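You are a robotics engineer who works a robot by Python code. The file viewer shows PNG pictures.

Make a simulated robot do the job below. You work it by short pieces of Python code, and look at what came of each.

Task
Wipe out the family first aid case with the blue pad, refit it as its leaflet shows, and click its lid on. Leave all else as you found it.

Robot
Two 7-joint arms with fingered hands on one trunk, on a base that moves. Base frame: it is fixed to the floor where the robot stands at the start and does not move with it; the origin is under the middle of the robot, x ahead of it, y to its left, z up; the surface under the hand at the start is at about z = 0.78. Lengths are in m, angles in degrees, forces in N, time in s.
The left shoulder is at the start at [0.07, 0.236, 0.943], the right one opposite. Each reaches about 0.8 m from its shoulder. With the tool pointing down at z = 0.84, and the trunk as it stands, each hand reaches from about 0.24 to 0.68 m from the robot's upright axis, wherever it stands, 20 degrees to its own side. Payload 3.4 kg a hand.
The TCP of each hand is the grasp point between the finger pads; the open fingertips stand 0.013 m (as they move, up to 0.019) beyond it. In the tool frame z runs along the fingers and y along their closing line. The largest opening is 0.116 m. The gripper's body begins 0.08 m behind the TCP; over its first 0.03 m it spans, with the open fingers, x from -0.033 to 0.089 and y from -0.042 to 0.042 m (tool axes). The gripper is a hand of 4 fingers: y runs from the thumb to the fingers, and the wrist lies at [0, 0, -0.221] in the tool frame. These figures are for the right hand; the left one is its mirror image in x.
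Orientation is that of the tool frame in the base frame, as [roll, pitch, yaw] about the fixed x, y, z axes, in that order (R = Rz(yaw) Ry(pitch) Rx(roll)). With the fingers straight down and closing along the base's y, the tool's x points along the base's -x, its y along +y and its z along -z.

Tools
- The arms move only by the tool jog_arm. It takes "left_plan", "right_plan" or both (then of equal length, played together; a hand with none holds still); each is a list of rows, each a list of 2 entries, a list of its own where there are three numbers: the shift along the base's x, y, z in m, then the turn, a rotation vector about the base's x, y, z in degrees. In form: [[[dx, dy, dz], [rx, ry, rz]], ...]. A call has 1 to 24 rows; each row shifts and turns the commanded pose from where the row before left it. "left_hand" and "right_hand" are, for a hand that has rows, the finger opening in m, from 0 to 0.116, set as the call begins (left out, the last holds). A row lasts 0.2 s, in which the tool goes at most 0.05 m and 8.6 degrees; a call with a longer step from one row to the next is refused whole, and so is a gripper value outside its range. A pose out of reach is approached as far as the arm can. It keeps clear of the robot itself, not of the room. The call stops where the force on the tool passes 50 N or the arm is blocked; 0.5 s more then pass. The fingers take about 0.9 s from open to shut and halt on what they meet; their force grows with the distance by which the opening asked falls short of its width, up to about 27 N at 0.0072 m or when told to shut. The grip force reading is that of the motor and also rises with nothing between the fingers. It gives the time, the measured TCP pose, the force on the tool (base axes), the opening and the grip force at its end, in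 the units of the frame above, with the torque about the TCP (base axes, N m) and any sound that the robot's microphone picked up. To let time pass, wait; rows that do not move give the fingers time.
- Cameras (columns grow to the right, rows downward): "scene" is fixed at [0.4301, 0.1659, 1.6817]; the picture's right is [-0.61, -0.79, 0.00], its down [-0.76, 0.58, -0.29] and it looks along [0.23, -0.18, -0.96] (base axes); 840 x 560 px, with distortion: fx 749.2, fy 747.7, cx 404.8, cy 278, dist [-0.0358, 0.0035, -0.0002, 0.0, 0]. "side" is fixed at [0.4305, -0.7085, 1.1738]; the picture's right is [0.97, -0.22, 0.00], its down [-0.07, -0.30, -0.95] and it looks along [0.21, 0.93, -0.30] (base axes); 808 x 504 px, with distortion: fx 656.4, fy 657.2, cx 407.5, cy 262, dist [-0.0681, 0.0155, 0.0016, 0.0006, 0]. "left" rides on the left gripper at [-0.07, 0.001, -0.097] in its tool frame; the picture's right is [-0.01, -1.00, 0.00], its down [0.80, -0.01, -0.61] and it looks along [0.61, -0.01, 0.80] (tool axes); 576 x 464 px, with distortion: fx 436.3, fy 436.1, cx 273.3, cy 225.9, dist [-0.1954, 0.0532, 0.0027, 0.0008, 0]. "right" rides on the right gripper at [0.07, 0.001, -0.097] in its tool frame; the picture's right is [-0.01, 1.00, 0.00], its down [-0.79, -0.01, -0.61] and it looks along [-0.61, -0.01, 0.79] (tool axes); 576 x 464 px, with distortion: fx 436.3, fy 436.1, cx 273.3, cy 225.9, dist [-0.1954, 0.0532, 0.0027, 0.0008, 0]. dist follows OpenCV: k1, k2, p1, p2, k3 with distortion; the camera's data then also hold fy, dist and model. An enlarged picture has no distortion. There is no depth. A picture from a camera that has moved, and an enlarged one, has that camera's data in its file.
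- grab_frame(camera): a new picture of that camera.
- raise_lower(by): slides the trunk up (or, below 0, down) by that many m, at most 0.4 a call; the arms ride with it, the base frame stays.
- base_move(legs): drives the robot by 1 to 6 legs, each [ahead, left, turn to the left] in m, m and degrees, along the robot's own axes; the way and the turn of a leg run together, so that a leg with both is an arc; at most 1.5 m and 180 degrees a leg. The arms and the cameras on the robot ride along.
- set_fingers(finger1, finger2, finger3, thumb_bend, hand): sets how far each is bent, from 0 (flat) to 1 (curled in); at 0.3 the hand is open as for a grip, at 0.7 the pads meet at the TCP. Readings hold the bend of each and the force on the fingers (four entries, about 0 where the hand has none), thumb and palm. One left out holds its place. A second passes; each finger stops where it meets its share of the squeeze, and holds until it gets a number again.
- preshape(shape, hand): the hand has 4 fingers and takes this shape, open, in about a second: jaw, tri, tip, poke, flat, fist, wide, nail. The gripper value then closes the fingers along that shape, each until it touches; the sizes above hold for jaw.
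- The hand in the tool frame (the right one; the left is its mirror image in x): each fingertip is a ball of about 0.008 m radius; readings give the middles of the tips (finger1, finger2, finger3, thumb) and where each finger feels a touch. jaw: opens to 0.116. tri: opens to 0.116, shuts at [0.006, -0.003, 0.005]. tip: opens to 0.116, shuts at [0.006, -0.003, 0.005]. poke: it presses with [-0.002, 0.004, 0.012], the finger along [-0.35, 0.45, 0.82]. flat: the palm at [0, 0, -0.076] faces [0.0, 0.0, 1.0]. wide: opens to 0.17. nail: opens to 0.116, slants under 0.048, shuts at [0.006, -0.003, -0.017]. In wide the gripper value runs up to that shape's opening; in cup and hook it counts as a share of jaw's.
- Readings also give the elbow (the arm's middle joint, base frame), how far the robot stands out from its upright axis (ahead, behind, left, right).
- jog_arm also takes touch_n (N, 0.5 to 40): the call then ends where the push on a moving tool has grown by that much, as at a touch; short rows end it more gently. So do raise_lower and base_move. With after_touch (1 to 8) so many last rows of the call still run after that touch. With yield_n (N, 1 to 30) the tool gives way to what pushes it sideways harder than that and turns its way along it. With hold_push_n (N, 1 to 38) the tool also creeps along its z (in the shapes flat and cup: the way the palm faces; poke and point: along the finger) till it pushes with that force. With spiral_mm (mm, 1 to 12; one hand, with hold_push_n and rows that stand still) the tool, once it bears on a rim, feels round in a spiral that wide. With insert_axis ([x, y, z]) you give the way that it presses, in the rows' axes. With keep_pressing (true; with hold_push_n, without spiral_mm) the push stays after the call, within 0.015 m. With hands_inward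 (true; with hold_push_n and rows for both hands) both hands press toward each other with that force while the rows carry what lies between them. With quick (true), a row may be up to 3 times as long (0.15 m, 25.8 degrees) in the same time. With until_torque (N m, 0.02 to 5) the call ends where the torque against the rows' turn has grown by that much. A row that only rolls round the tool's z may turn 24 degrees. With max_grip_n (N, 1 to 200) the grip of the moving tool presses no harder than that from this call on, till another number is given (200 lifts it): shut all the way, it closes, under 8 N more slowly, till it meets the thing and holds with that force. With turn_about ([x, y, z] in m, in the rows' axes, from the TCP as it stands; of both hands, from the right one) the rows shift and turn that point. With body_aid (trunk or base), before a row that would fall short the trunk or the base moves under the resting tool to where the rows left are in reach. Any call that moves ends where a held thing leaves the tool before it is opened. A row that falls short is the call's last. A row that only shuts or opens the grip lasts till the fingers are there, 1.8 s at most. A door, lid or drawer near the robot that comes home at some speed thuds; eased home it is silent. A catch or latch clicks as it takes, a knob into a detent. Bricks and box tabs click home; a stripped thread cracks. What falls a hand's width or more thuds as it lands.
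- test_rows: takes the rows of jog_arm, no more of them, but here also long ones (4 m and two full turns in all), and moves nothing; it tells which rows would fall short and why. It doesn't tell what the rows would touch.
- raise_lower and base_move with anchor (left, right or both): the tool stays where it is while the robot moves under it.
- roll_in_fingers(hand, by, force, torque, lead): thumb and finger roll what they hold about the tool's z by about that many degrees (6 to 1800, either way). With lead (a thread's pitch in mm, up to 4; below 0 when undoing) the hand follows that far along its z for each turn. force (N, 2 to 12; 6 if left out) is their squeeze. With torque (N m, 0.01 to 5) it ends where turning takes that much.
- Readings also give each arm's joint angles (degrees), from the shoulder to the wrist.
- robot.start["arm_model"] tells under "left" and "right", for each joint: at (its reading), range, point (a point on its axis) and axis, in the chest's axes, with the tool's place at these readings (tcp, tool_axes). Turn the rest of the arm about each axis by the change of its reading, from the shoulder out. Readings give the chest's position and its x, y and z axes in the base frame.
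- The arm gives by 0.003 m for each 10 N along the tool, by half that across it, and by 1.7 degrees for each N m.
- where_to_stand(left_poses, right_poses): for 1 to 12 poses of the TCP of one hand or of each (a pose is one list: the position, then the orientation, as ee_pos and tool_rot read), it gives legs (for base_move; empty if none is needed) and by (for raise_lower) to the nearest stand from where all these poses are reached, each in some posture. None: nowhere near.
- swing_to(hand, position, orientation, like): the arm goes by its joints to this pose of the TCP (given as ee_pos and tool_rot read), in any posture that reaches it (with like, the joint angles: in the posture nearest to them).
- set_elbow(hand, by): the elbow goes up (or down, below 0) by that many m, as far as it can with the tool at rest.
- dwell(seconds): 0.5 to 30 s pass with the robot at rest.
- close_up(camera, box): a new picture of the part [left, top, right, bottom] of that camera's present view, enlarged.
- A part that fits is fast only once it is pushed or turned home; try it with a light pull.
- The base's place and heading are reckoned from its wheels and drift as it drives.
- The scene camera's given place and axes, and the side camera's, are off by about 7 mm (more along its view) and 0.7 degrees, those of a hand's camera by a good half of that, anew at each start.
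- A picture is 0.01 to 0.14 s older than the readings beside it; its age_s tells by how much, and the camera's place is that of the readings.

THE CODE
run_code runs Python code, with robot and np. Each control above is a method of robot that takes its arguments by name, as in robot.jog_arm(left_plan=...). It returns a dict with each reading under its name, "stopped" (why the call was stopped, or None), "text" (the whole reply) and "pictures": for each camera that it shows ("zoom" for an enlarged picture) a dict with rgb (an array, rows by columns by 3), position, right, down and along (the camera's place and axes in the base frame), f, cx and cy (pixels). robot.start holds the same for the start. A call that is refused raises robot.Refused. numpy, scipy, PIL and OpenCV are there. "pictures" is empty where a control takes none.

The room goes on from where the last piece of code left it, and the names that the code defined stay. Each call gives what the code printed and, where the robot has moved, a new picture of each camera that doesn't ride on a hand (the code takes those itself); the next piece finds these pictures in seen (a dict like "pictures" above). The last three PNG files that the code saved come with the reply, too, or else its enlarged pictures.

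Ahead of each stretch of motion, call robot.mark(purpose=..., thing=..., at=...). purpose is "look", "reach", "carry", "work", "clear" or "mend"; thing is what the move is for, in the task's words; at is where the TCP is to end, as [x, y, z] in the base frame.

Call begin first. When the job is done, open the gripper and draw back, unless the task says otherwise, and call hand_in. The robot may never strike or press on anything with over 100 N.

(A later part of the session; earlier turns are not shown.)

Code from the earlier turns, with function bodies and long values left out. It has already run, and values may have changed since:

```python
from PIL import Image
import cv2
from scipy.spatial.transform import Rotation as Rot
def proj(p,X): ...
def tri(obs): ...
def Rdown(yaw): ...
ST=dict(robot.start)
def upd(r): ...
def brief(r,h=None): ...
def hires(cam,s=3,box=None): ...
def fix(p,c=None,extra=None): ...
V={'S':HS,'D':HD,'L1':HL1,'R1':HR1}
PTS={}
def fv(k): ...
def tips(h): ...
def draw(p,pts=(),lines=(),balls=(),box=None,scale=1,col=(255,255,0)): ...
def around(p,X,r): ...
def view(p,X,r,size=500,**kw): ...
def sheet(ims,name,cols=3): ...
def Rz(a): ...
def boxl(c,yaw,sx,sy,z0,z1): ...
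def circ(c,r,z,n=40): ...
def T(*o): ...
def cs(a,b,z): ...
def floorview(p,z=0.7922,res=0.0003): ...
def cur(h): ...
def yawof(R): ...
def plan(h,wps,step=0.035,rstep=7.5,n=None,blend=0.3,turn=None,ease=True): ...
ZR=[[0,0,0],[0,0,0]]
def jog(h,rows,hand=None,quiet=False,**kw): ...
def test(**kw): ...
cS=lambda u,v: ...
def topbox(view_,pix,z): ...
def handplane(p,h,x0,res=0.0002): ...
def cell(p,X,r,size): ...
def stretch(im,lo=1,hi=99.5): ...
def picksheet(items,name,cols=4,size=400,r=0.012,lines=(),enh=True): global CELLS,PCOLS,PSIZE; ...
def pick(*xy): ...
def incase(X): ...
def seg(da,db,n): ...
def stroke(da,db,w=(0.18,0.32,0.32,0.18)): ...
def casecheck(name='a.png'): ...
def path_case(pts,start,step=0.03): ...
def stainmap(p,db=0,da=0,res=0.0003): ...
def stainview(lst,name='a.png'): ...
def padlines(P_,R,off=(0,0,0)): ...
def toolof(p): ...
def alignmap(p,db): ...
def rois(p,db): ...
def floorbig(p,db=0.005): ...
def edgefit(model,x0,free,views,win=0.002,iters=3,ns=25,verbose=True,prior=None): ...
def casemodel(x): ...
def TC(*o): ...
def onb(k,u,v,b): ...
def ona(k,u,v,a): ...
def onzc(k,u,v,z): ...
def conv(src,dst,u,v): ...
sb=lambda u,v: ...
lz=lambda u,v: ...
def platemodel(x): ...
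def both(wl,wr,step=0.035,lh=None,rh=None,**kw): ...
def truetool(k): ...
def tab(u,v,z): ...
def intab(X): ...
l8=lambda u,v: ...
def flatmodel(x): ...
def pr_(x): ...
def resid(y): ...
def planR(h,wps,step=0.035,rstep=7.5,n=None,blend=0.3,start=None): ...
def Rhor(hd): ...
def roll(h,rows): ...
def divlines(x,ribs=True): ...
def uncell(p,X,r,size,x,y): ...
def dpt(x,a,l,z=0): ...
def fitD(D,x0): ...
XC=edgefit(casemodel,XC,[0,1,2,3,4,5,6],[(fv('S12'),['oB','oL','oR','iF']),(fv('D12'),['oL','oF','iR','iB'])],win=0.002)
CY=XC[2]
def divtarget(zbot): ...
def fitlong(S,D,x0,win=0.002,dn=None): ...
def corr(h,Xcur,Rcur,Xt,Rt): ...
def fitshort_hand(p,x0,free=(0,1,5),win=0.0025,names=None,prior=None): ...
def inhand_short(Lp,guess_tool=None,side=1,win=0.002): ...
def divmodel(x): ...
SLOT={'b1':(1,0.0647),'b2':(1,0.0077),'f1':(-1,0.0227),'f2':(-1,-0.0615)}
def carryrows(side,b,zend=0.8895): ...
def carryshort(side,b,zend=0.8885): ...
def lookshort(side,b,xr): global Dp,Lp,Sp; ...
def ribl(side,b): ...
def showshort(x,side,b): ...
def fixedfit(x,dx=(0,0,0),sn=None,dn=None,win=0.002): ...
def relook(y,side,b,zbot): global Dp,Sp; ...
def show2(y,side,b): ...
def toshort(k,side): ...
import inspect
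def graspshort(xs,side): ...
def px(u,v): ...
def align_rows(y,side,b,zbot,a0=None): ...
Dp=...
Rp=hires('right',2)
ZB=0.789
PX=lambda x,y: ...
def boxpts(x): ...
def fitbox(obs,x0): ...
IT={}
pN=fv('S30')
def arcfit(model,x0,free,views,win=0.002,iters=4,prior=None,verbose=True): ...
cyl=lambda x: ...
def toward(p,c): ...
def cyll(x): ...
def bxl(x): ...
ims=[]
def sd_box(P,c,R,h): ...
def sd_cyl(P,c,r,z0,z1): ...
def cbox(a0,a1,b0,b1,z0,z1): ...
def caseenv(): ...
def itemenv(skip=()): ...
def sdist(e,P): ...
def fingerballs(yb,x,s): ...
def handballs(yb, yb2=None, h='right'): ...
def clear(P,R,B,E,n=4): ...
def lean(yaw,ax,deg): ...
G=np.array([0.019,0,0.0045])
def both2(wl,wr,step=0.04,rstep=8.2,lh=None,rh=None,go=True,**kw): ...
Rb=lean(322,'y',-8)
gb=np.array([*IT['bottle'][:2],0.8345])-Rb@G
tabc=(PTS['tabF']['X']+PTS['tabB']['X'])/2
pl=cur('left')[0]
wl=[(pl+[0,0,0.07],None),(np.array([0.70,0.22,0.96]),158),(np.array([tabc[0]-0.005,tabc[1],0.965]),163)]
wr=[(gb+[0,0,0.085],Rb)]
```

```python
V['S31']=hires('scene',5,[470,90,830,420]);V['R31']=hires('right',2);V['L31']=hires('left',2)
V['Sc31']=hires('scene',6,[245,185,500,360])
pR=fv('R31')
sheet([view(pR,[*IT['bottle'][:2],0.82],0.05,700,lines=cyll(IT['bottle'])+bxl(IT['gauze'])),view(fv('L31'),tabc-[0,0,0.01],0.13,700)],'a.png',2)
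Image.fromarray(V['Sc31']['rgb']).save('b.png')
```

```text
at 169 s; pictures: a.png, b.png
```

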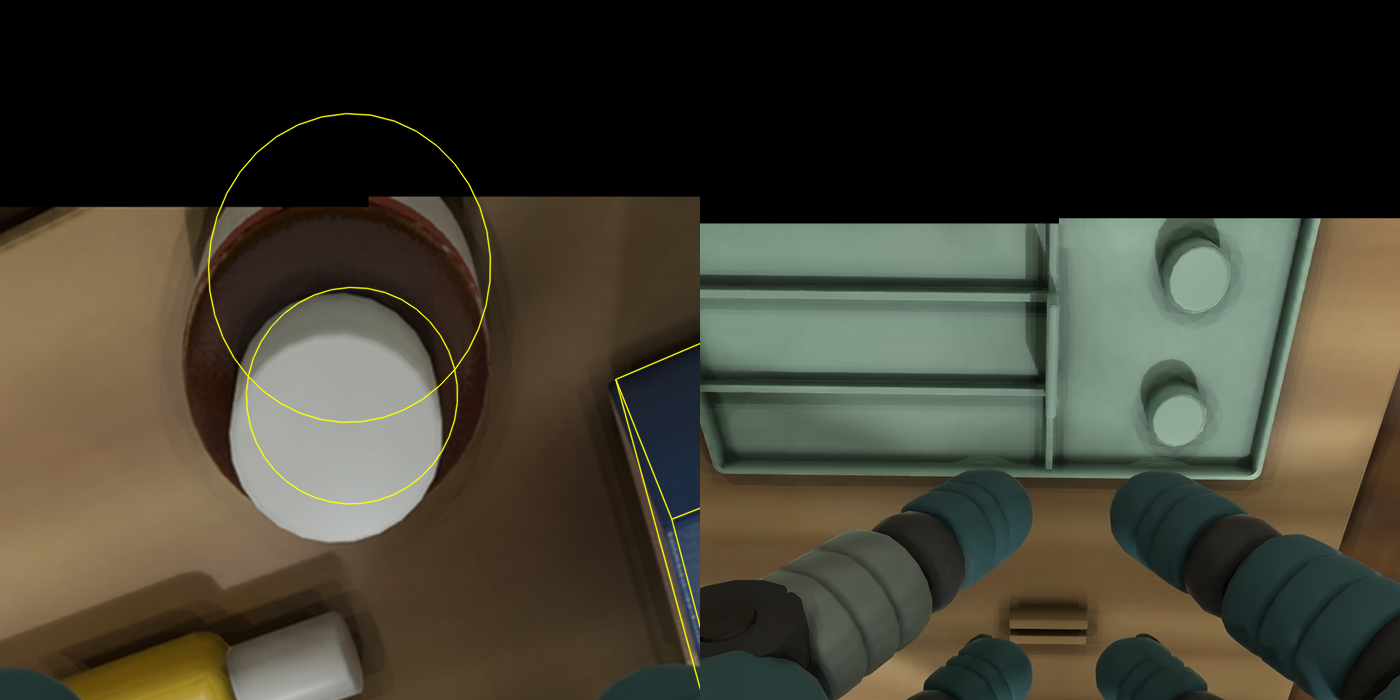

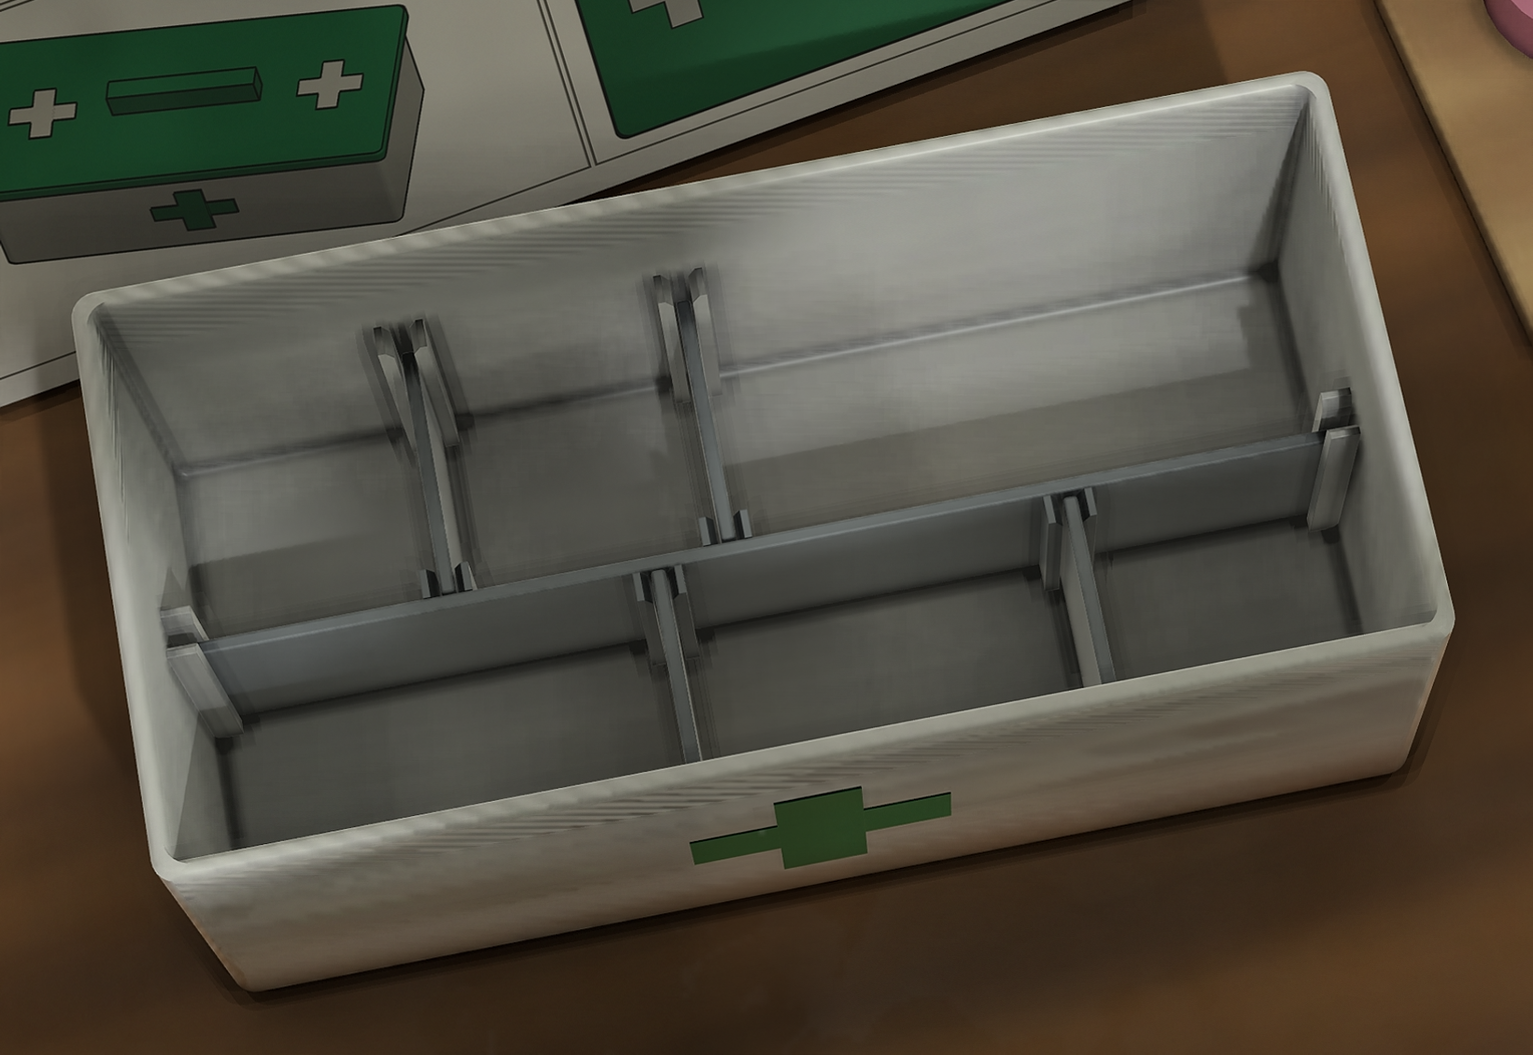

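```python
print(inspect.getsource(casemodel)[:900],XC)
def unview(p,X,r,size,u,v):
    b_=around(p,X,r);k=(b_[2]-b_[0])/size;return (p,b_[0]+u*k,b_[1]+v*k)
X,e=tri([unview(pR,[*IT['bottle'][:2],0.82],0.05,700,336,438),(pN,246,141)]);print(X,e)
t=toward(pN,X);t2=toward(pR,X)
xb=arcfit(cyl,[X[0],X[1],0.0137,X[2]-ZB,0.0225],[0,1,2,3],[(pN,[('top',t+90,t+270)]),(pR,[('top',t2+90,t2+270)])],win=0.001)
IT['bottle']=xb
robot.mark(purpose='reach',thing='antiseptic bottle',at=(np.array([xb[0],xb[1],ZB+xb[3]-0.006])-Rb@G).round(3).tolist())
r=upd(robot.raise_lower(by=-0.05));brief(r)
V['R32']=hires('right',2);pR=fv('R32')
sheet([view(pR,[*xb[:2],0.83],0.045,700,lines=cyll(xb)+bxl(IT['gauze']),balls=[(cur('right')[0]+cur('right')[1]@np.array(t_),0.008) for t_ in r['right_fingertips']]),view(pN,[*xb[:2],0.82],0.04,700,lines=cyll(xb))],'a.png',2)
```

```text
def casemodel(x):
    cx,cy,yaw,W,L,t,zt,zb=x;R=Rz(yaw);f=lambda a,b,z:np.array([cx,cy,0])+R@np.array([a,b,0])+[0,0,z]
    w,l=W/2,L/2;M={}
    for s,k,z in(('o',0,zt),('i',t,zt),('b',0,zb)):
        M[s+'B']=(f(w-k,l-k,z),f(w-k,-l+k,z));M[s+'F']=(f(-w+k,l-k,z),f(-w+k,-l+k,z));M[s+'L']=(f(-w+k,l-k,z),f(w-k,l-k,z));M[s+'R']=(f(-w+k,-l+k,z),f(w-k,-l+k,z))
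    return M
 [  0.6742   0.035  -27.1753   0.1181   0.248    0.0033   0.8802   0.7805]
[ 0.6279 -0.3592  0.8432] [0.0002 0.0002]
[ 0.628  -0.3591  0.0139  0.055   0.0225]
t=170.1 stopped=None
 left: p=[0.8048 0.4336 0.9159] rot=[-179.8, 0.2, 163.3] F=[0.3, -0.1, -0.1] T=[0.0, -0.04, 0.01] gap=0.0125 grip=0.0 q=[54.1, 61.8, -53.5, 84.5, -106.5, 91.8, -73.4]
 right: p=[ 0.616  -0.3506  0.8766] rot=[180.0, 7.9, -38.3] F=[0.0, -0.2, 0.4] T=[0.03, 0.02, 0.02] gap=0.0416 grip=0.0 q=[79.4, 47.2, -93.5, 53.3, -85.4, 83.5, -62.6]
at 170 s; pictures: scene, side, a.png
```

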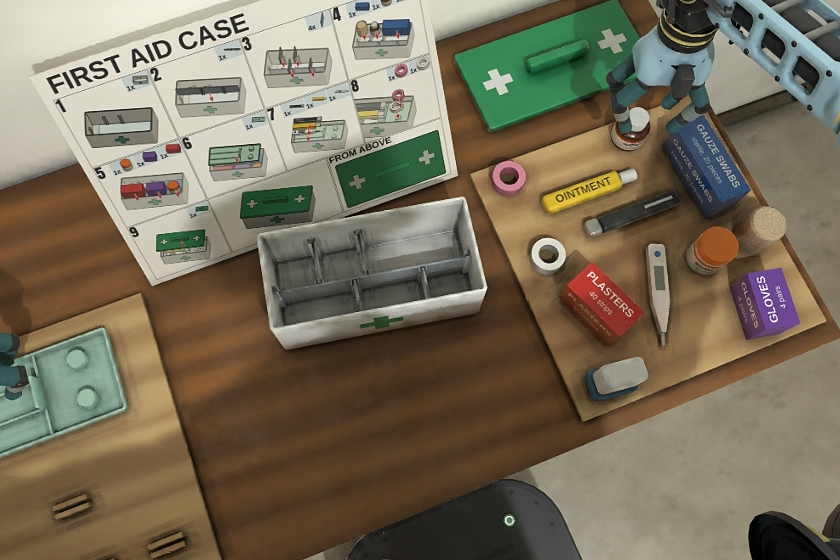

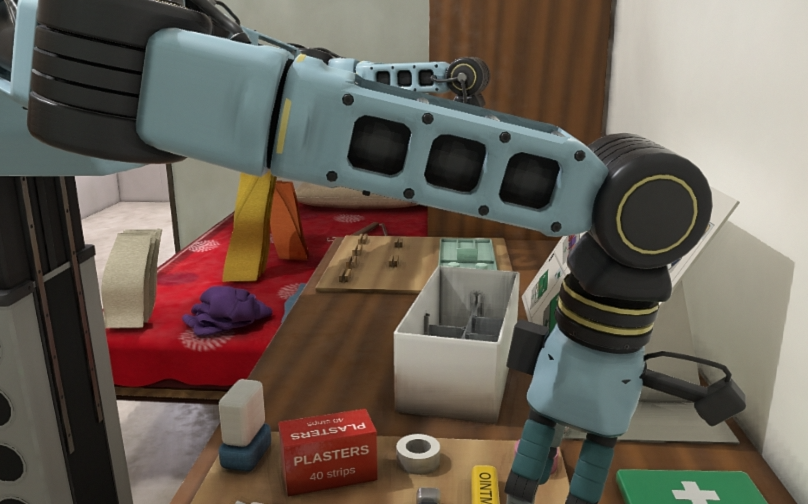

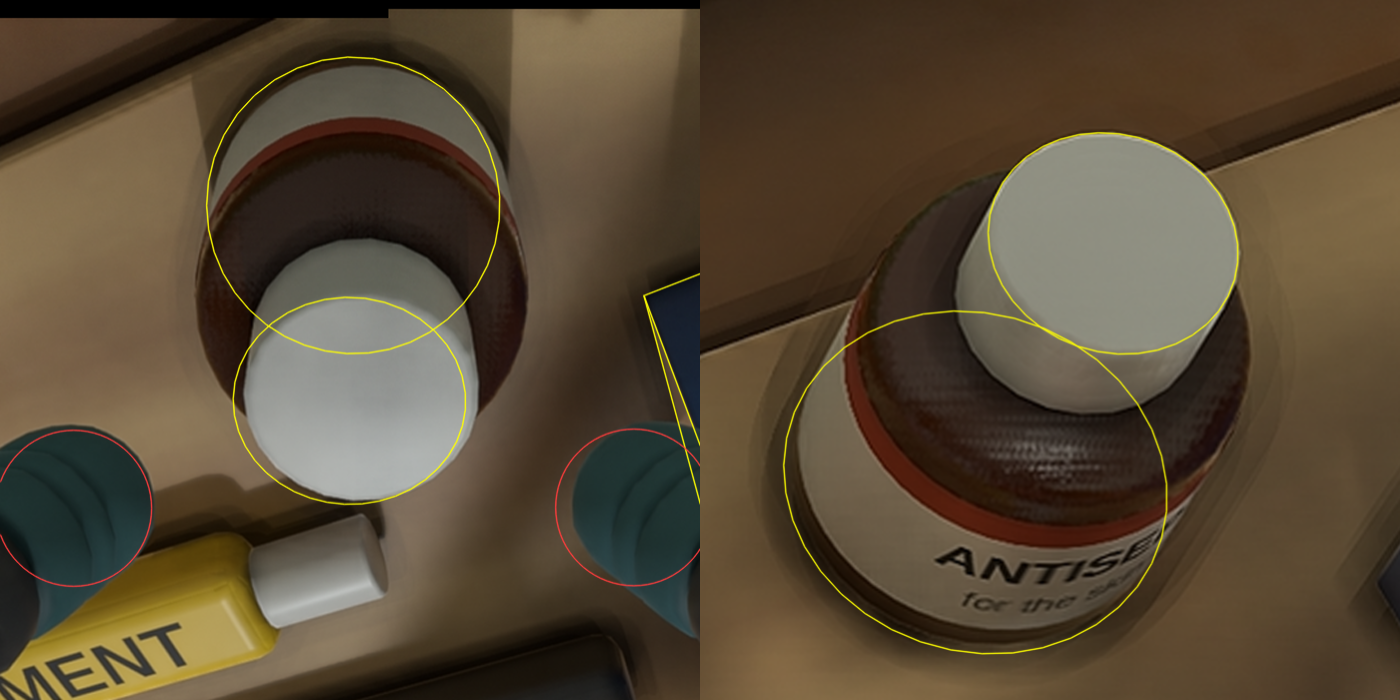

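```python
cap=np.array([0.6277,-0.3597,0.8373]);gb=cap-Rb@G
print(clear(gb,Rb,handballs(0.029),itemenv(['bottle'])))
r=jog('right',planR('right',[(gb+[0,0,0.015],Rb),(gb,Rb)],step=0.018))
P_,R=cur('right');print('pinch at',P_+R@G-cap)
```

```text
{'gauze': 10.3, 'jar': 112.9, 'roll': 121.8, 'plasters': 154.3}
t=171.2 stopped=None
 right: p=[ 0.6128 -0.3478  0.8433] rot=[179.9, 8.0, -37.8] F=[0.6, 0.4, -0.3] T=[-0.02, -0.02, -0.01] gap=0.0416 grip=0.0 q=[75.7, 45.6, -93.8, 50.9, -85.4, 80.0, -64.0]
  ! ["right joints allow a turn about the tool's z of: [230.0, -100.0]"]
pinch at [-0.0005  0.0007 -0.0011]
at 171 s; pictures: scene, side
```

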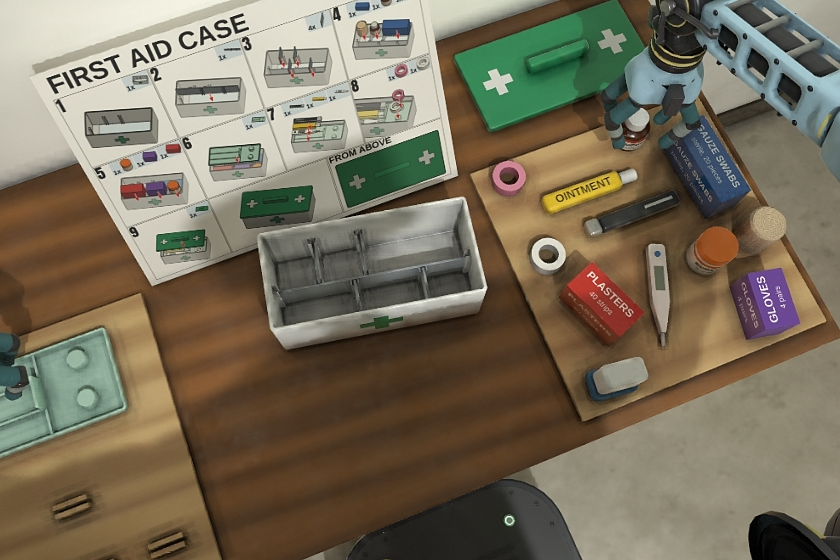

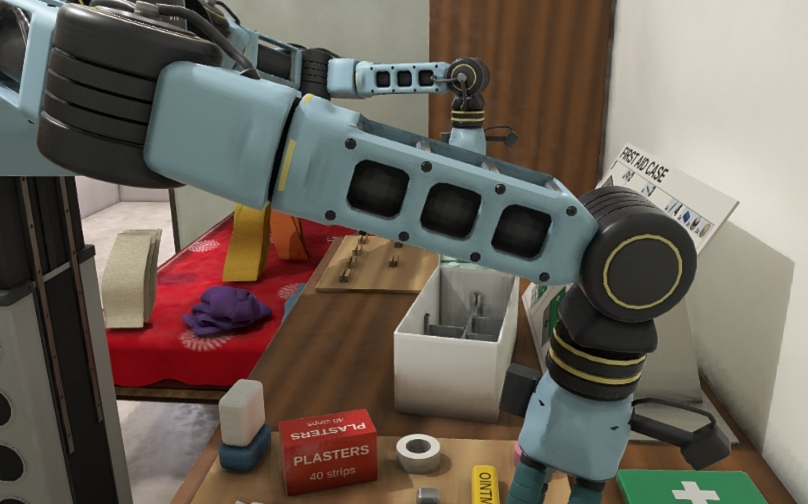

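```python
r=jog('right',[ZR,ZR],hand=0.016,max_grip_n=10);print(r['right_fingertips'],r['right_finger forces'])
V['R33']=hires('right',2);pR=fv('R33');P_,R=cur('right')
sheet([view(pR,[*xb[:2],0.83],0.045,700,lines=cyll(xb),balls=[(P_+R@np.array(t_),0.008) for t_ in r['right_fingertips']])],'a.png',1)
```

```text
t=172.4 stopped=None
 right: p=[ 0.6127 -0.3478  0.8428] rot=[179.9, 8.0, -37.8] F=[0.1, -0.4, -0.4] T=[0.02, 0.05, -0.03] gap=0.0213 grip=9.7 q=[75.7, 45.6, -93.8, 50.9, -85.4, 79.9, -64.0]
  ! ["right joints allow a turn about the tool's z of: [230.0, -100.0]"]
[[0.0187, 0.019, 0.0035], [-0.0182, 0.007, -0.0003], [-0.0186, -0.0053, 0.0003], [0.0188, -0.0189, 0.0038]] [9.2, 0.1, 0.0, 0.0, 9.1, 0.0]
at 172 s; pictures: scene, side, a.png
```

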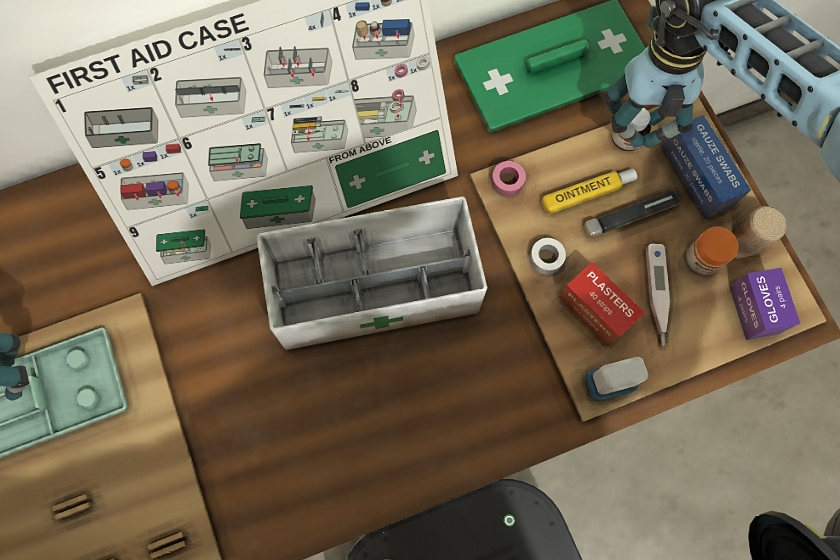

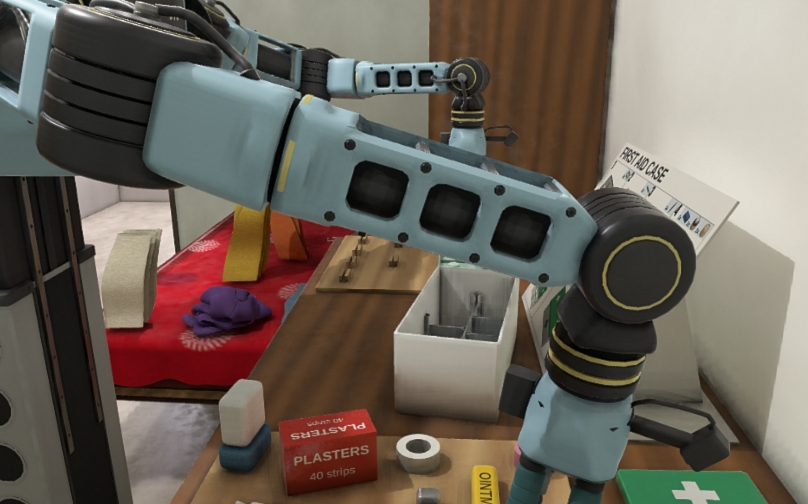

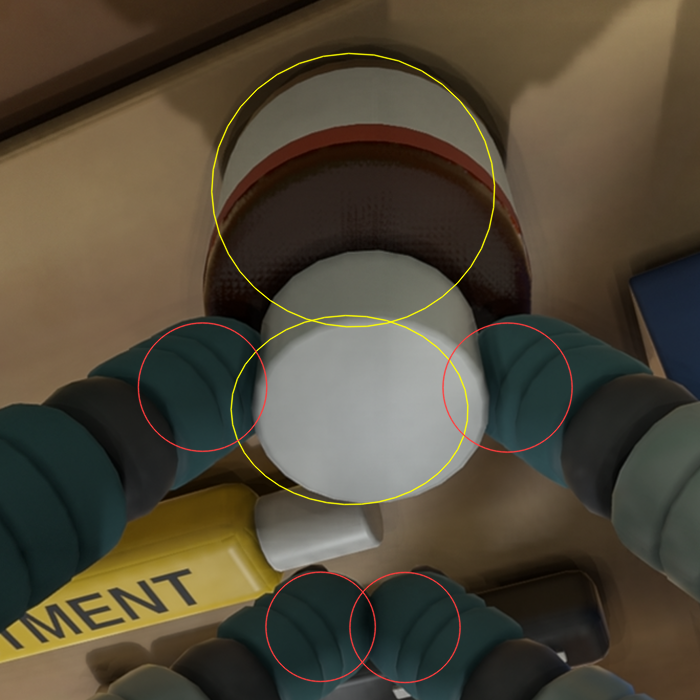

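```python
Gb=np.array([0.0187,0,0.0036]);P_,R=cur('right');hb=(P_+R@Gb)[2]-ZB;print(hb)
Rt=Rz(CY+360-322.2)@R
pt=lambda zb:cs(0.0287,0.0362,zb+hb)-Rt@Gb
robot.mark(purpose='carry',thing='antiseptic bottle',at=pt(0.792).round(3).tolist())
rows=[[[0,0,0.006],[0,0,0]]]+planR('right',[(P_+[0,0,0.075],None),(np.array([0.64,-0.17,0.958]),None),(pt(0.905),Rt),(pt(0.852),Rt)],step=0.035,start=(P_+[0,0,0.006],R))
test(right_plan=rows);print(len(rows))
r=jog('right',rows);print(r['right_fingertips'],r['right_finger forces'])
def looks(c,dbox=(385,250,525,345),w=70):
    global Sp,Dp,Rp
    u,v=(proj(fv('S'),c)-[V['S']['cx'],V['S']['cy']])/4+[404.8,278]
    Sp=hires('scene',6,[int(u-w),int(v-46),int(u+w),int(v+47)]);Dp=hires('side',5,list(dbox));Rp=hires('right',2)
def compl(a0,a1,b0,b1,z=0.8305): return [[cs(a0,b0,z),cs(a1,b0,z),cs(a1,b1,z),cs(a0,b1,z),cs(a0,b0,z)]]
def show3(c,Ls,r=0.05): sheet([view(fix(p),c,r,520,lines=Ls) for p in(Rp,Sp,Dp)]+[view(fix(p),c,r,520) for p in(Rp,Sp,Dp)],'a.png',3)
P_,R=cur('right');c=P_+R@Gb;looks(c-[0,0,0.03])
show3(c-[0,0,0.035],[circ(c,0.0139,c[2]+0.007),circ(c,0.0222,c[2]-hb),circ(c,0.0222,c[2]-hb+0.033)]+compl(.0018,.0557,.0092,.0632))
```

```text
0.04763250339432801
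every row is in reach
right fingertips at the last pose, as now bent (base frame): [[0.708, 0.037, 0.901], [0.68, 0.064, 0.91], [0.686, 0.076, 0.91], [0.725, 0.071, 0.901]]
18
t=176.6 stopped=None
 right: p=[0.7001 0.0638 0.9072] rot=[179.9, 8.0, -27.1] F=[0.6, -0.4, -0.8] T=[0.03, 0.02, -0.09] gap=0.0213 grip=10.0 q=[81.9, 2.7, -93.0, 57.5, -87.9, 86.1, -24.7]
  ! ["right joints allow a turn about the tool's z of: [200.0, -140.0]"]
[[0.0187, 0.019, 0.0035], [-0.0182, 0.007, -0.0003], [-0.0186, -0.0053, 0.0003], [0.0188, -0.0189, 0.0038]] [9.1, 0.1, 0.1, 0.1, 9.2, 0.1]
at 177 s; pictures: scene, side, a.png
```

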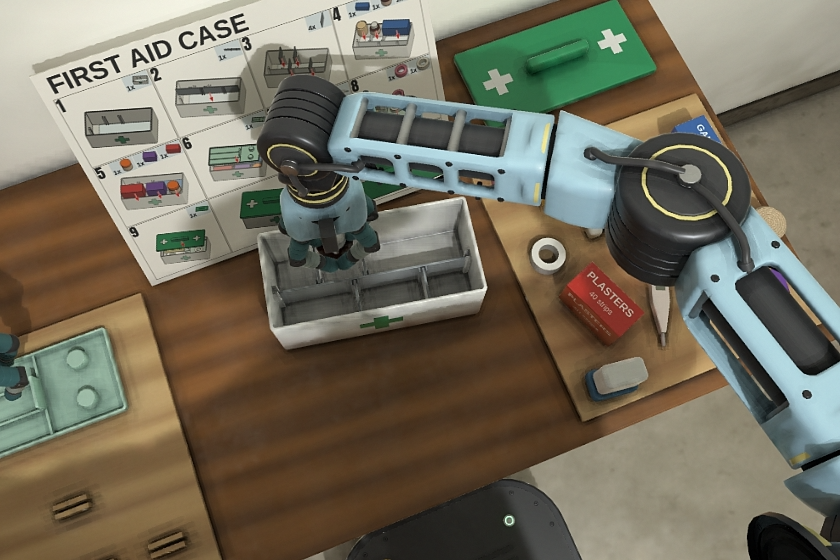

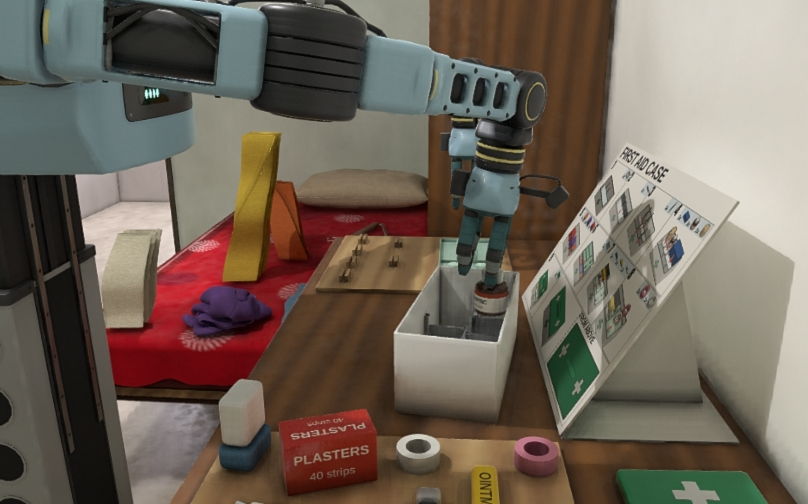

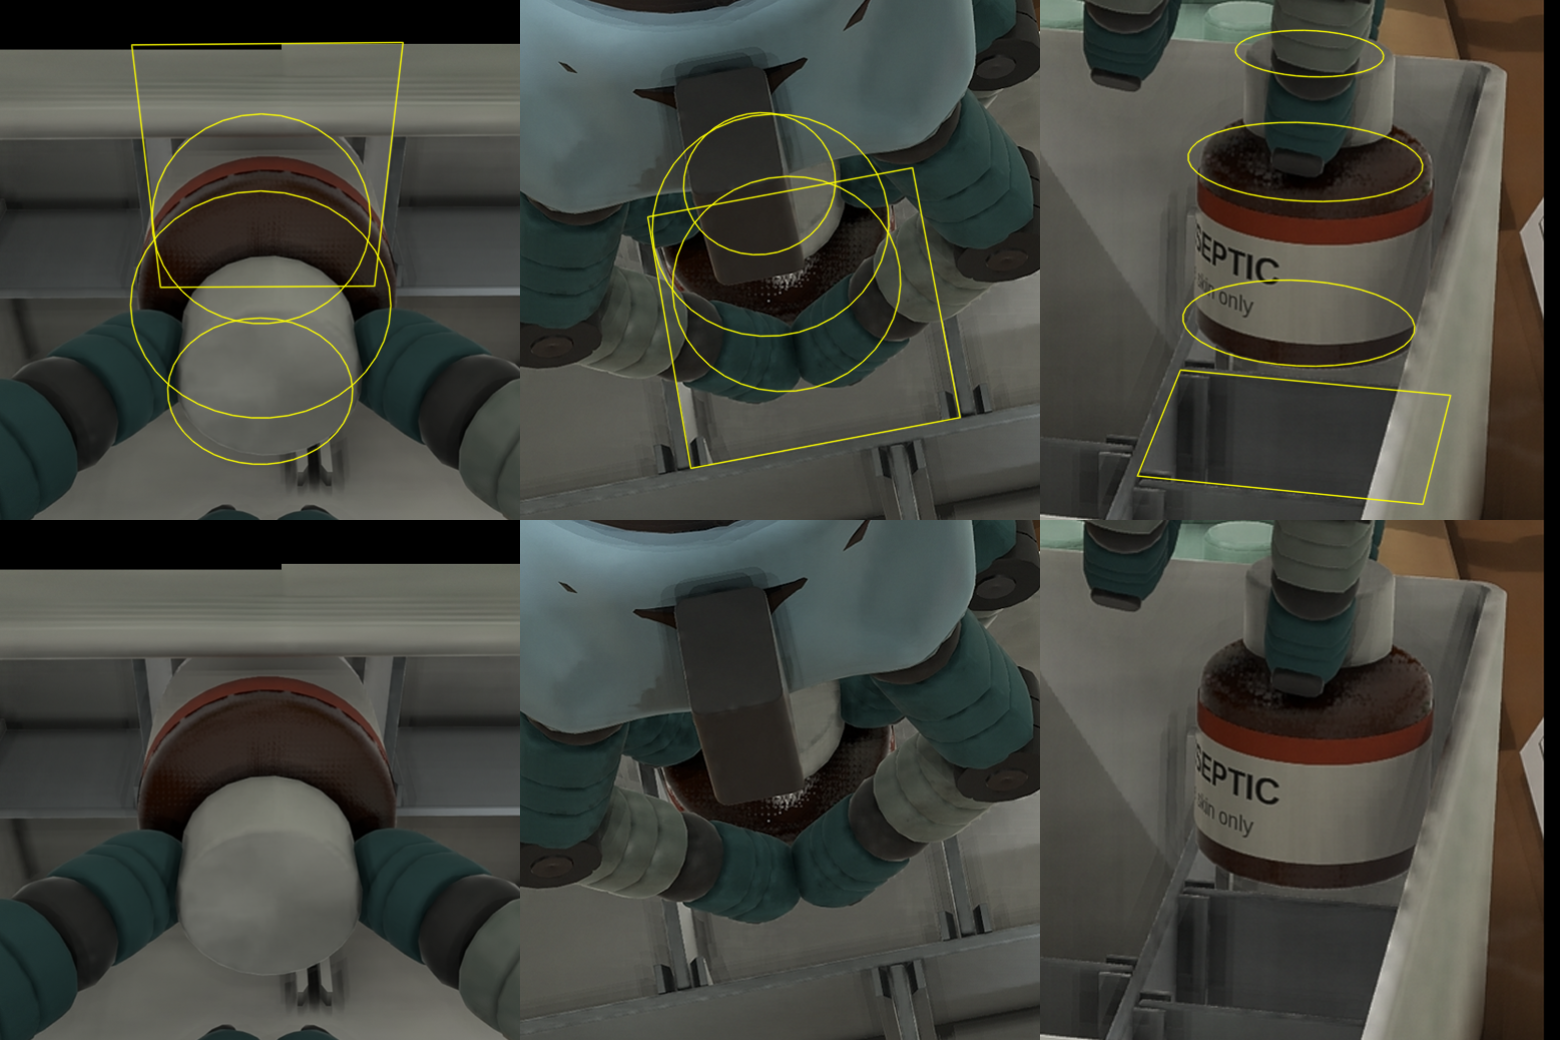

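```python
ci=incase(c);print(ci)
d=Rz(CY)@np.array([0.0287-(ci[0]+0.0023),0.0362-(ci[1]-0.001),0]);dz=0.8375-c[2];print(d,dz)
rows=[[(d+[0,0,-0.012]).tolist(),[0,0,0]],[[0,0,-0.012],[0,0,0]]]
r=jog('right',rows+[[[0,0,(dz+0.024)/4],[0,0,0]]]*4,touch_n=3);print(r['right_fingertips'],r['right_finger forces'])
P_,R=cur('right');c=P_+R@Gb;print(incase(c));looks(c-[0,0,0.01])
show3(c-[0,0,0.01],[circ(c,0.0139,c[2]+0.007),circ(c,0.0222,c[2]-hb+0.033)]+compl(.0018,.0557,.0092,.0632))
```

```text
[0.0279 0.0375 0.901 ]
[-0.0015  0.0004  0.    ] -0.06353250339432803
t=180.7 stopped=None
 right: p=[0.6999 0.063  0.8426] rot=[179.9, 8.0, -27.1] F=[0.5, -0.2, -1.3] T=[0.01, -0.01, -0.04] gap=0.0213 grip=10.5 q=[75.7, 0.1, -95.9, 51.3, -90.5, 80.1, -27.9]
  ! ["right joints allow a turn about the tool's z of: [200.0, -140.0]"]
[[0.0187, 0.019, 0.0035], [-0.0182, 0.007, -0.0003], [-0.0186, -0.0053, 0.0003], [0.0188, -0.0189, 0.0038]] [9.1, 0.1, 0.0, 0.0, 9.0, 0.1]
[0.0281 0.0367 0.8364]
at 181 s; pictures: scene, side, a.png
```

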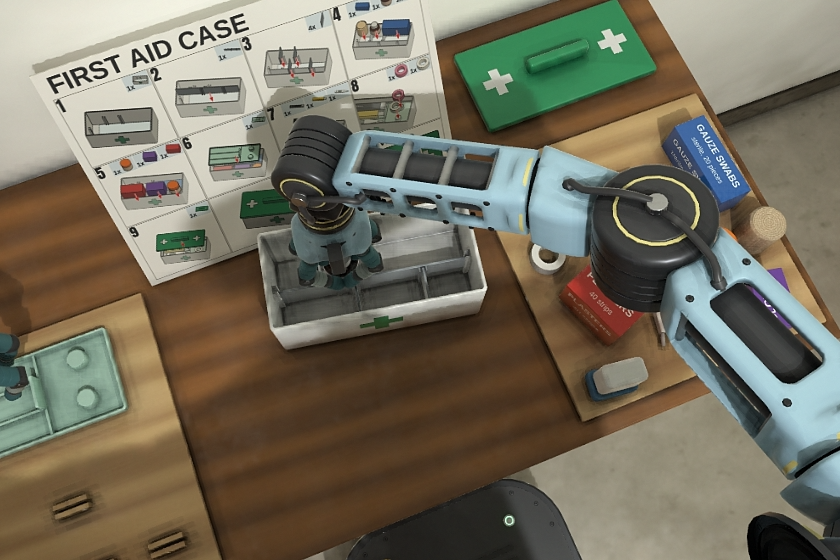

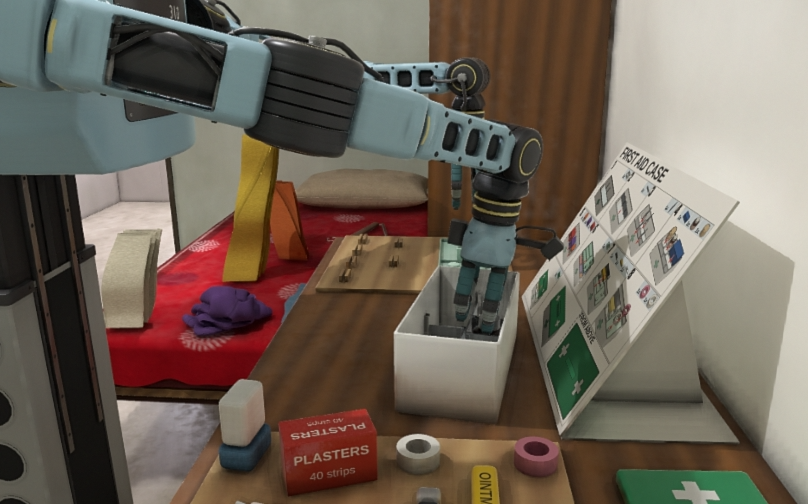

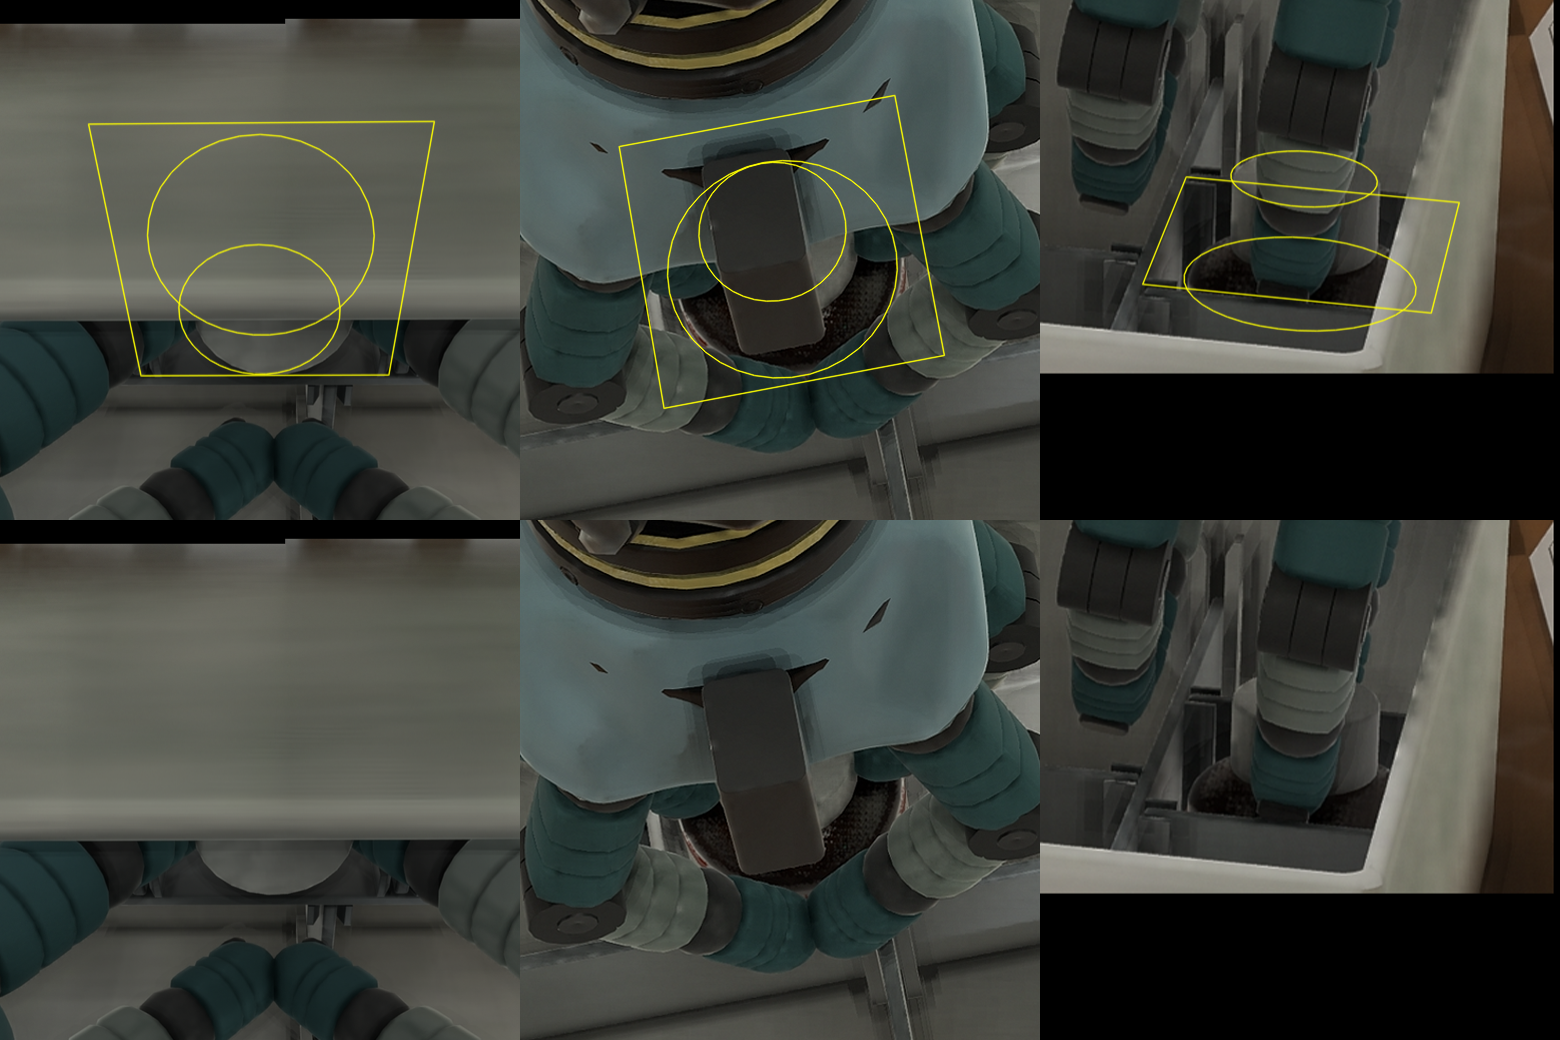

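```python
robot.mark(purpose='clear',thing='antiseptic bottle',at=(cur('right')[0]+[0,0,0.07]).round(3).tolist())
r=jog('right',[ZR],hand=0.029);print(r['right_fingertips'],r['right_finger forces'])
IT['bottle']=np.r_[cs(0.0295,0.0362,0)[:2],0.014,0.055,0.0225,0,0.7848]
def itempts(k):
    if k in('roll','jar'):
        r_=0.0232 if k=='roll' else 0.0225
        return np.array([[r_*np.cos(t),r_*np.sin(t),z] for t in np.linspace(0,2*np.pi,37)[:-1] for z in np.linspace(0,0.052,27)])
    L,W=IT[k][3],0.0436   # item frame: x across, y along
    P=[[sx*W/2,y,z] for sx in(-1,1) for y in np.linspace(-L/2,L/2,25) for z in np.linspace(0,0.052,27)]+[[x,sy*L/2,z] for sy in(-1,1) for x in np.linspace(-W/2,W/2,15) for z in np.linspace(0,0.052,14)]
    return np.array(P)
HI=0.053
def pose_item(a,b,z,th): return cs(a,b,z),Rz(CY)@Rot.from_euler('y',th,degrees=True).as_matrix()   # th<0: top to the front
def hand_on(X,Ri,phi,depth,yawrel=-90,off=(0,0)):
    R=Ri@Rot.from_euler('y',phi,degrees=True).as_matrix()@Rdown(yawrel)
    return X+Ri@np.array([off[0],off[1],HI-depth])-R@np.array([0,0,0.0045]),R
def best(k,sgn,b,th,phi,depth,yb,E,mi=1.5,mh=1.0):
    Pi=itempts(k);B=handballs(yb)
    for z in np.arange(0.790,0.86,0.001):
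        for a in np.arange(0.022,0.040,0.0005):
            X,Ri=pose_item(sgn*a,b,z,-sgn*th);P,R=hand_on(X,Ri,-sgn*phi,depth)
            ch=clear(P,R,B,E,2)
            if min(ch.values())<mh: continue
            ci=clear(X,Ri,np.c_[Pi,np.zeros(len(Pi))],E,2)
            if min(ci.values())>=mi: return round(z-0.7848,3),round(a,4),ci,ch
E=caseenv();E.update({k:v for k,v in itemenv().items() if k in('bottle','cap')})
for th,phi in[(0,0),(10,0),(15,0),(20,0),(25,0),(10,8),(15,8)]:
    print('roll',th,phi,best('roll',1,0.0907,th,phi,0.011+0.022*np.sin(np.radians(phi)),0.0245,E))
```

```text
t=181.9 stopped=None
 right: p=[0.6996 0.0632 0.843 ] rot=[179.9, 8.0, -27.1] F=[1.2, 0.6, 0.0] T=[0.02, -0.02, -0.01] gap=0.0258 grip=0.1 q=[75.7, 0.2, -95.9, 51.5, -90.6, 80.1, -27.8]
  ! ["right joints allow a turn about the tool's z of: [200.0, -140.0]"]
[[0.019, 0.0229, 0.0042], [-0.0194, 0.0104, -0.0003], [-0.0195, -0.0099, 0.0009], [0.0186, -0.0213, 0.0036]] [0.7, 0.1, 0.0, 0.0, 0.1, 0.1]
roll 0 0 (np.float64(0.056), np.float64(0.022), {'ribL': 6.5, 'wallL': 6.8}, {'wallB': 1.1, 'wallL': 2.8})
roll 10 0 (np.float64(0.047), np.float64(0.0265), {'long': 1.5, 'b1': 1.8}, {'wallB': 1.4, 'wallL': 2.1})
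roll 15 0 (np.float64(0.047), np.float64(0.027), {'b1': 1.7, 'long': 1.8}, {'wallL': 1.9, 'wallB': 5.8})
roll 20 0 (np.float64(0.047), np.float64(0.0275), {'long': 1.6, 'b1': 1.7}, {'wallL': 1.8, 'wallF': 8.2})
roll 25 0 (np.float64(0.047), np.float64(0.029), {'b1': 1.7, 'long': 2.1}, {'wallF': 1.3, 'wallL': 1.6})
roll 10 8 (np.float64(0.047), np.float64(0.0265), {'long': 1.5, 'b1': 1.8}, {'wallL': 1.7, 'wallB': 2.8})
roll 15 8 (np.float64(0.047), np.float64(0.027), {'b1': 1.7, 'long': 1.8}, {'wallL': 1.6, 'wallB': 7.1})
at 182 s; pictures: scene, side
```

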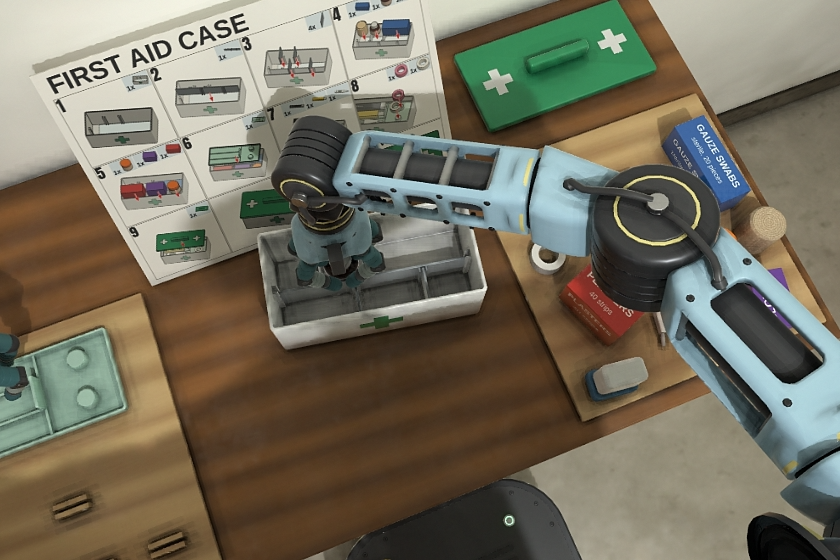

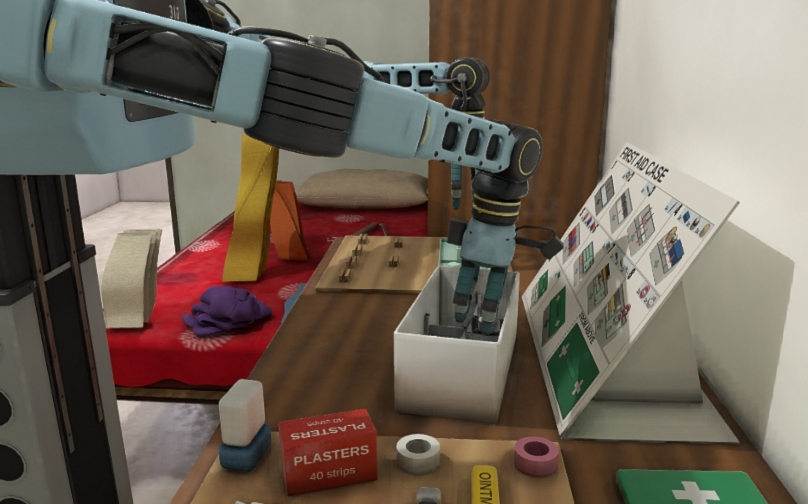

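```python
from scipy.optimize import minimize
def poses(x,z,depth,yawrel):
    a,b,ta,tb,yw=x[:5]
    Ri=Rz(CY)@Rot.from_rotvec([-tb,ta,0],degrees=True).as_matrix()   # ta>0: top to the back; tb>0: top to the left
    X=cs(a,b,z);R=Ri@Rdown(yawrel+yw)
    return X,Ri,X+Ri@np.array([0,0,HI-depth])-R@np.array([0,0,0.0045]),R
def mind(P,R,B,E): 
    W=P+B[:,:3]@R.T;return min((sdist(e,W)-B[:,3]).min() for e in E.values())*1000
def optrel(k,x0,drop,yb,yawrel,E,depth=0.011,free=(0,1,2,3,4),tmax=22,show=True):
    Pi=itempts(k);Pi=np.c_[Pi,np.zeros(len(Pi))];B=handballs(yb);z=0.7848+drop
    X0=cs(x0[0],x0[1],0.85);E={n:e for n,e in E.items() if sdist(e,X0[None])[0]<0.11}
    sc=np.array([.002,.002,4,4,6]);free=list(free)
    def f(u):
        x=np.array(x0,float);x[free]+=u*sc[free];X,Ri,P,R=poses(x,z,depth,yawrel)
        t=np.hypot(x[2],x[3]);return -min(mind(X,Ri,Pi,E),mind(P,R,B,E)+0.5)+0.02*t+max(0,t-tmax)+0.005*abs(x[4])
    n=len(free);s=minimize(f,np.zeros(n),method='Nelder-Mead',options=dict(maxfev=350,xatol=0.02,fatol=0.02,initial_simplex=np.r_[np.zeros((1,n)),np.eye(n)]))
    x=np.array(x0,float);x[free]+=s.x*sc[free];X,Ri,P,R=poses(x,z,depth,yawrel)
    if show:print(k,drop,(x*[1000,1000,1,1,1]).round(1),clear(X,Ri,Pi,E,3),clear(P,R,B,E,3))
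    return x
for drop in(0.03,0.035,0.04):
    optrel('roll',[0.030,0.093,-16,-5,0],drop,0.0245,-90,E)
    optrel('roll',[0.028,0.095,-5,-16,0],drop,0.0245,0,E)
for drop in(0.03,0.035,0.04,0.045):
    optrel('gauze',[0.032,-0.0572,-18,0,0],drop,0.0305,-90,E,free=(0,1,2),tmax=25)
```

```text
roll 0.03 [ 30.8  93.2 -17.5  -7.3  -1.9] {'long': 0.1, 'b1': 1.5, 'wallB': 2.8} {'wallB': -0.4, 'ribL': -0.4, 'wallL': 4.1}
roll 0.03 [ 27.2  95.3  -6.5 -17.1   2. ] {'long': 0.3, 'b1': 0.3, 'b1r': 3.0} {'wallL': -0.2, 'b1w': -0.1, 'wallB': 4.6}
roll 0.035 [ 32.   92.4 -19.2  -4.2   1.3] {'wallB': 1.8, 'long': 1.8, 'b1': 2.2} {'wallB': 1.3, 'ribL': 1.3, 'wallL': 3.6}
roll 0.035 [ 27.5  95.6  -3.7 -17.6   1.5] {'long': 1.8, 'b1': 1.8, 'wallL': 3.0} {'wallL': 1.3, 'b1w': 1.3, 'wallB': 2.5}
roll 0.04 [ 30.9  93.9 -18.2  -4.5  -0. ] {'wallB': 2.7, 'long': 2.7, 'wallL': 3.6} {'wallB': 2.2, 'wallL': 2.2, 'ribL': 5.5}
roll 0.04 [ 29.   95.6  -6.6 -17.9   2.7] {'wallL': 3.0, 'b1': 3.0, 'long': 3.2} {'wallB': 2.5, 'wallL': 2.6, 'b1w': 6.6}
gauze 0.03 [ 31.3 -55.3 -20.9   0.    0. ] {'long': 0.6, 'b2w': 0.7, 'b2r': 0.7} {'wallB': -0.3, 'wallF': -0.3, 'f2r': 7.1}
gauze 0.035 [ 29.8 -55.9 -20.    0.    0. ] {'long': 1.0, 'ribR': 1.3, 'b2w': 1.3} {'wallB': 0.5, 'wallF': 0.5, 'f2r': 12.4}
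gauze 0.04 [ 28.4 -55.9 -19.6   0.    0. ] {'long': 1.3, 'ribR': 1.3, 'b2r': 1.3} {'wallB': 2.7, 'wallF': 2.7, 'f2r': 17.4}
gauze 0.045 [ 25.7 -55.9 -14.1   0.    0. ] {'b2r': 1.2, 'long': 1.3, 'ribR': 1.3} {'wallB': 0.9, 'wallF': 11.6, 'f2r': 25.6}
at 182 s; pictures: none, as the robot has not moved
```

```python
gr=np.array([*IT['roll'][:2],0.831+0.0045])
for yaw in(243,255,270,285): print(yaw,clear(gr,Rdown(yaw),handballs(0.031),itemenv(['roll'])),clear(gr,Rdown(yaw),handballs(0.031),{'r':itemenv()['roll']}))
P_,R=cur('right')
wr=[(P_+[0,0,0.075],None),(np.array([0.60,-0.12,0.935]),305),(gr+[0,0,0.05],255)]
rows=planR('right',wr,step=0.042,rstep=8);print(len(rows));test(right_plan=rows)
```

```text
243 {'gauze': -3.8, 'gloves': 10.6, 'jar': 21.3, 'plasters': 160.0} {'r': 4.4}
255 {'gauze': -0.8, 'gloves': 8.1, 'jar': 28.9, 'plasters': 168.6} {'r': 4.4}
270 {'gauze': -0.4, 'gloves': 8.6, 'jar': 20.3, 'plasters': 168.7} {'r': 4.4}
285 {'gauze': -5.1, 'jar': 11.3, 'gloves': 16.1, 'plasters': 162.7} {'r': 4.4}
16
every row is in reach
right fingertips at the last pose, as now bent (base frame): [[0.396, -0.401, 0.882], [0.418, -0.367, 0.886], [0.437, -0.372, 0.885], [0.438, -0.412, 0.882]]
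at 182 s; pictures: scene, side
```

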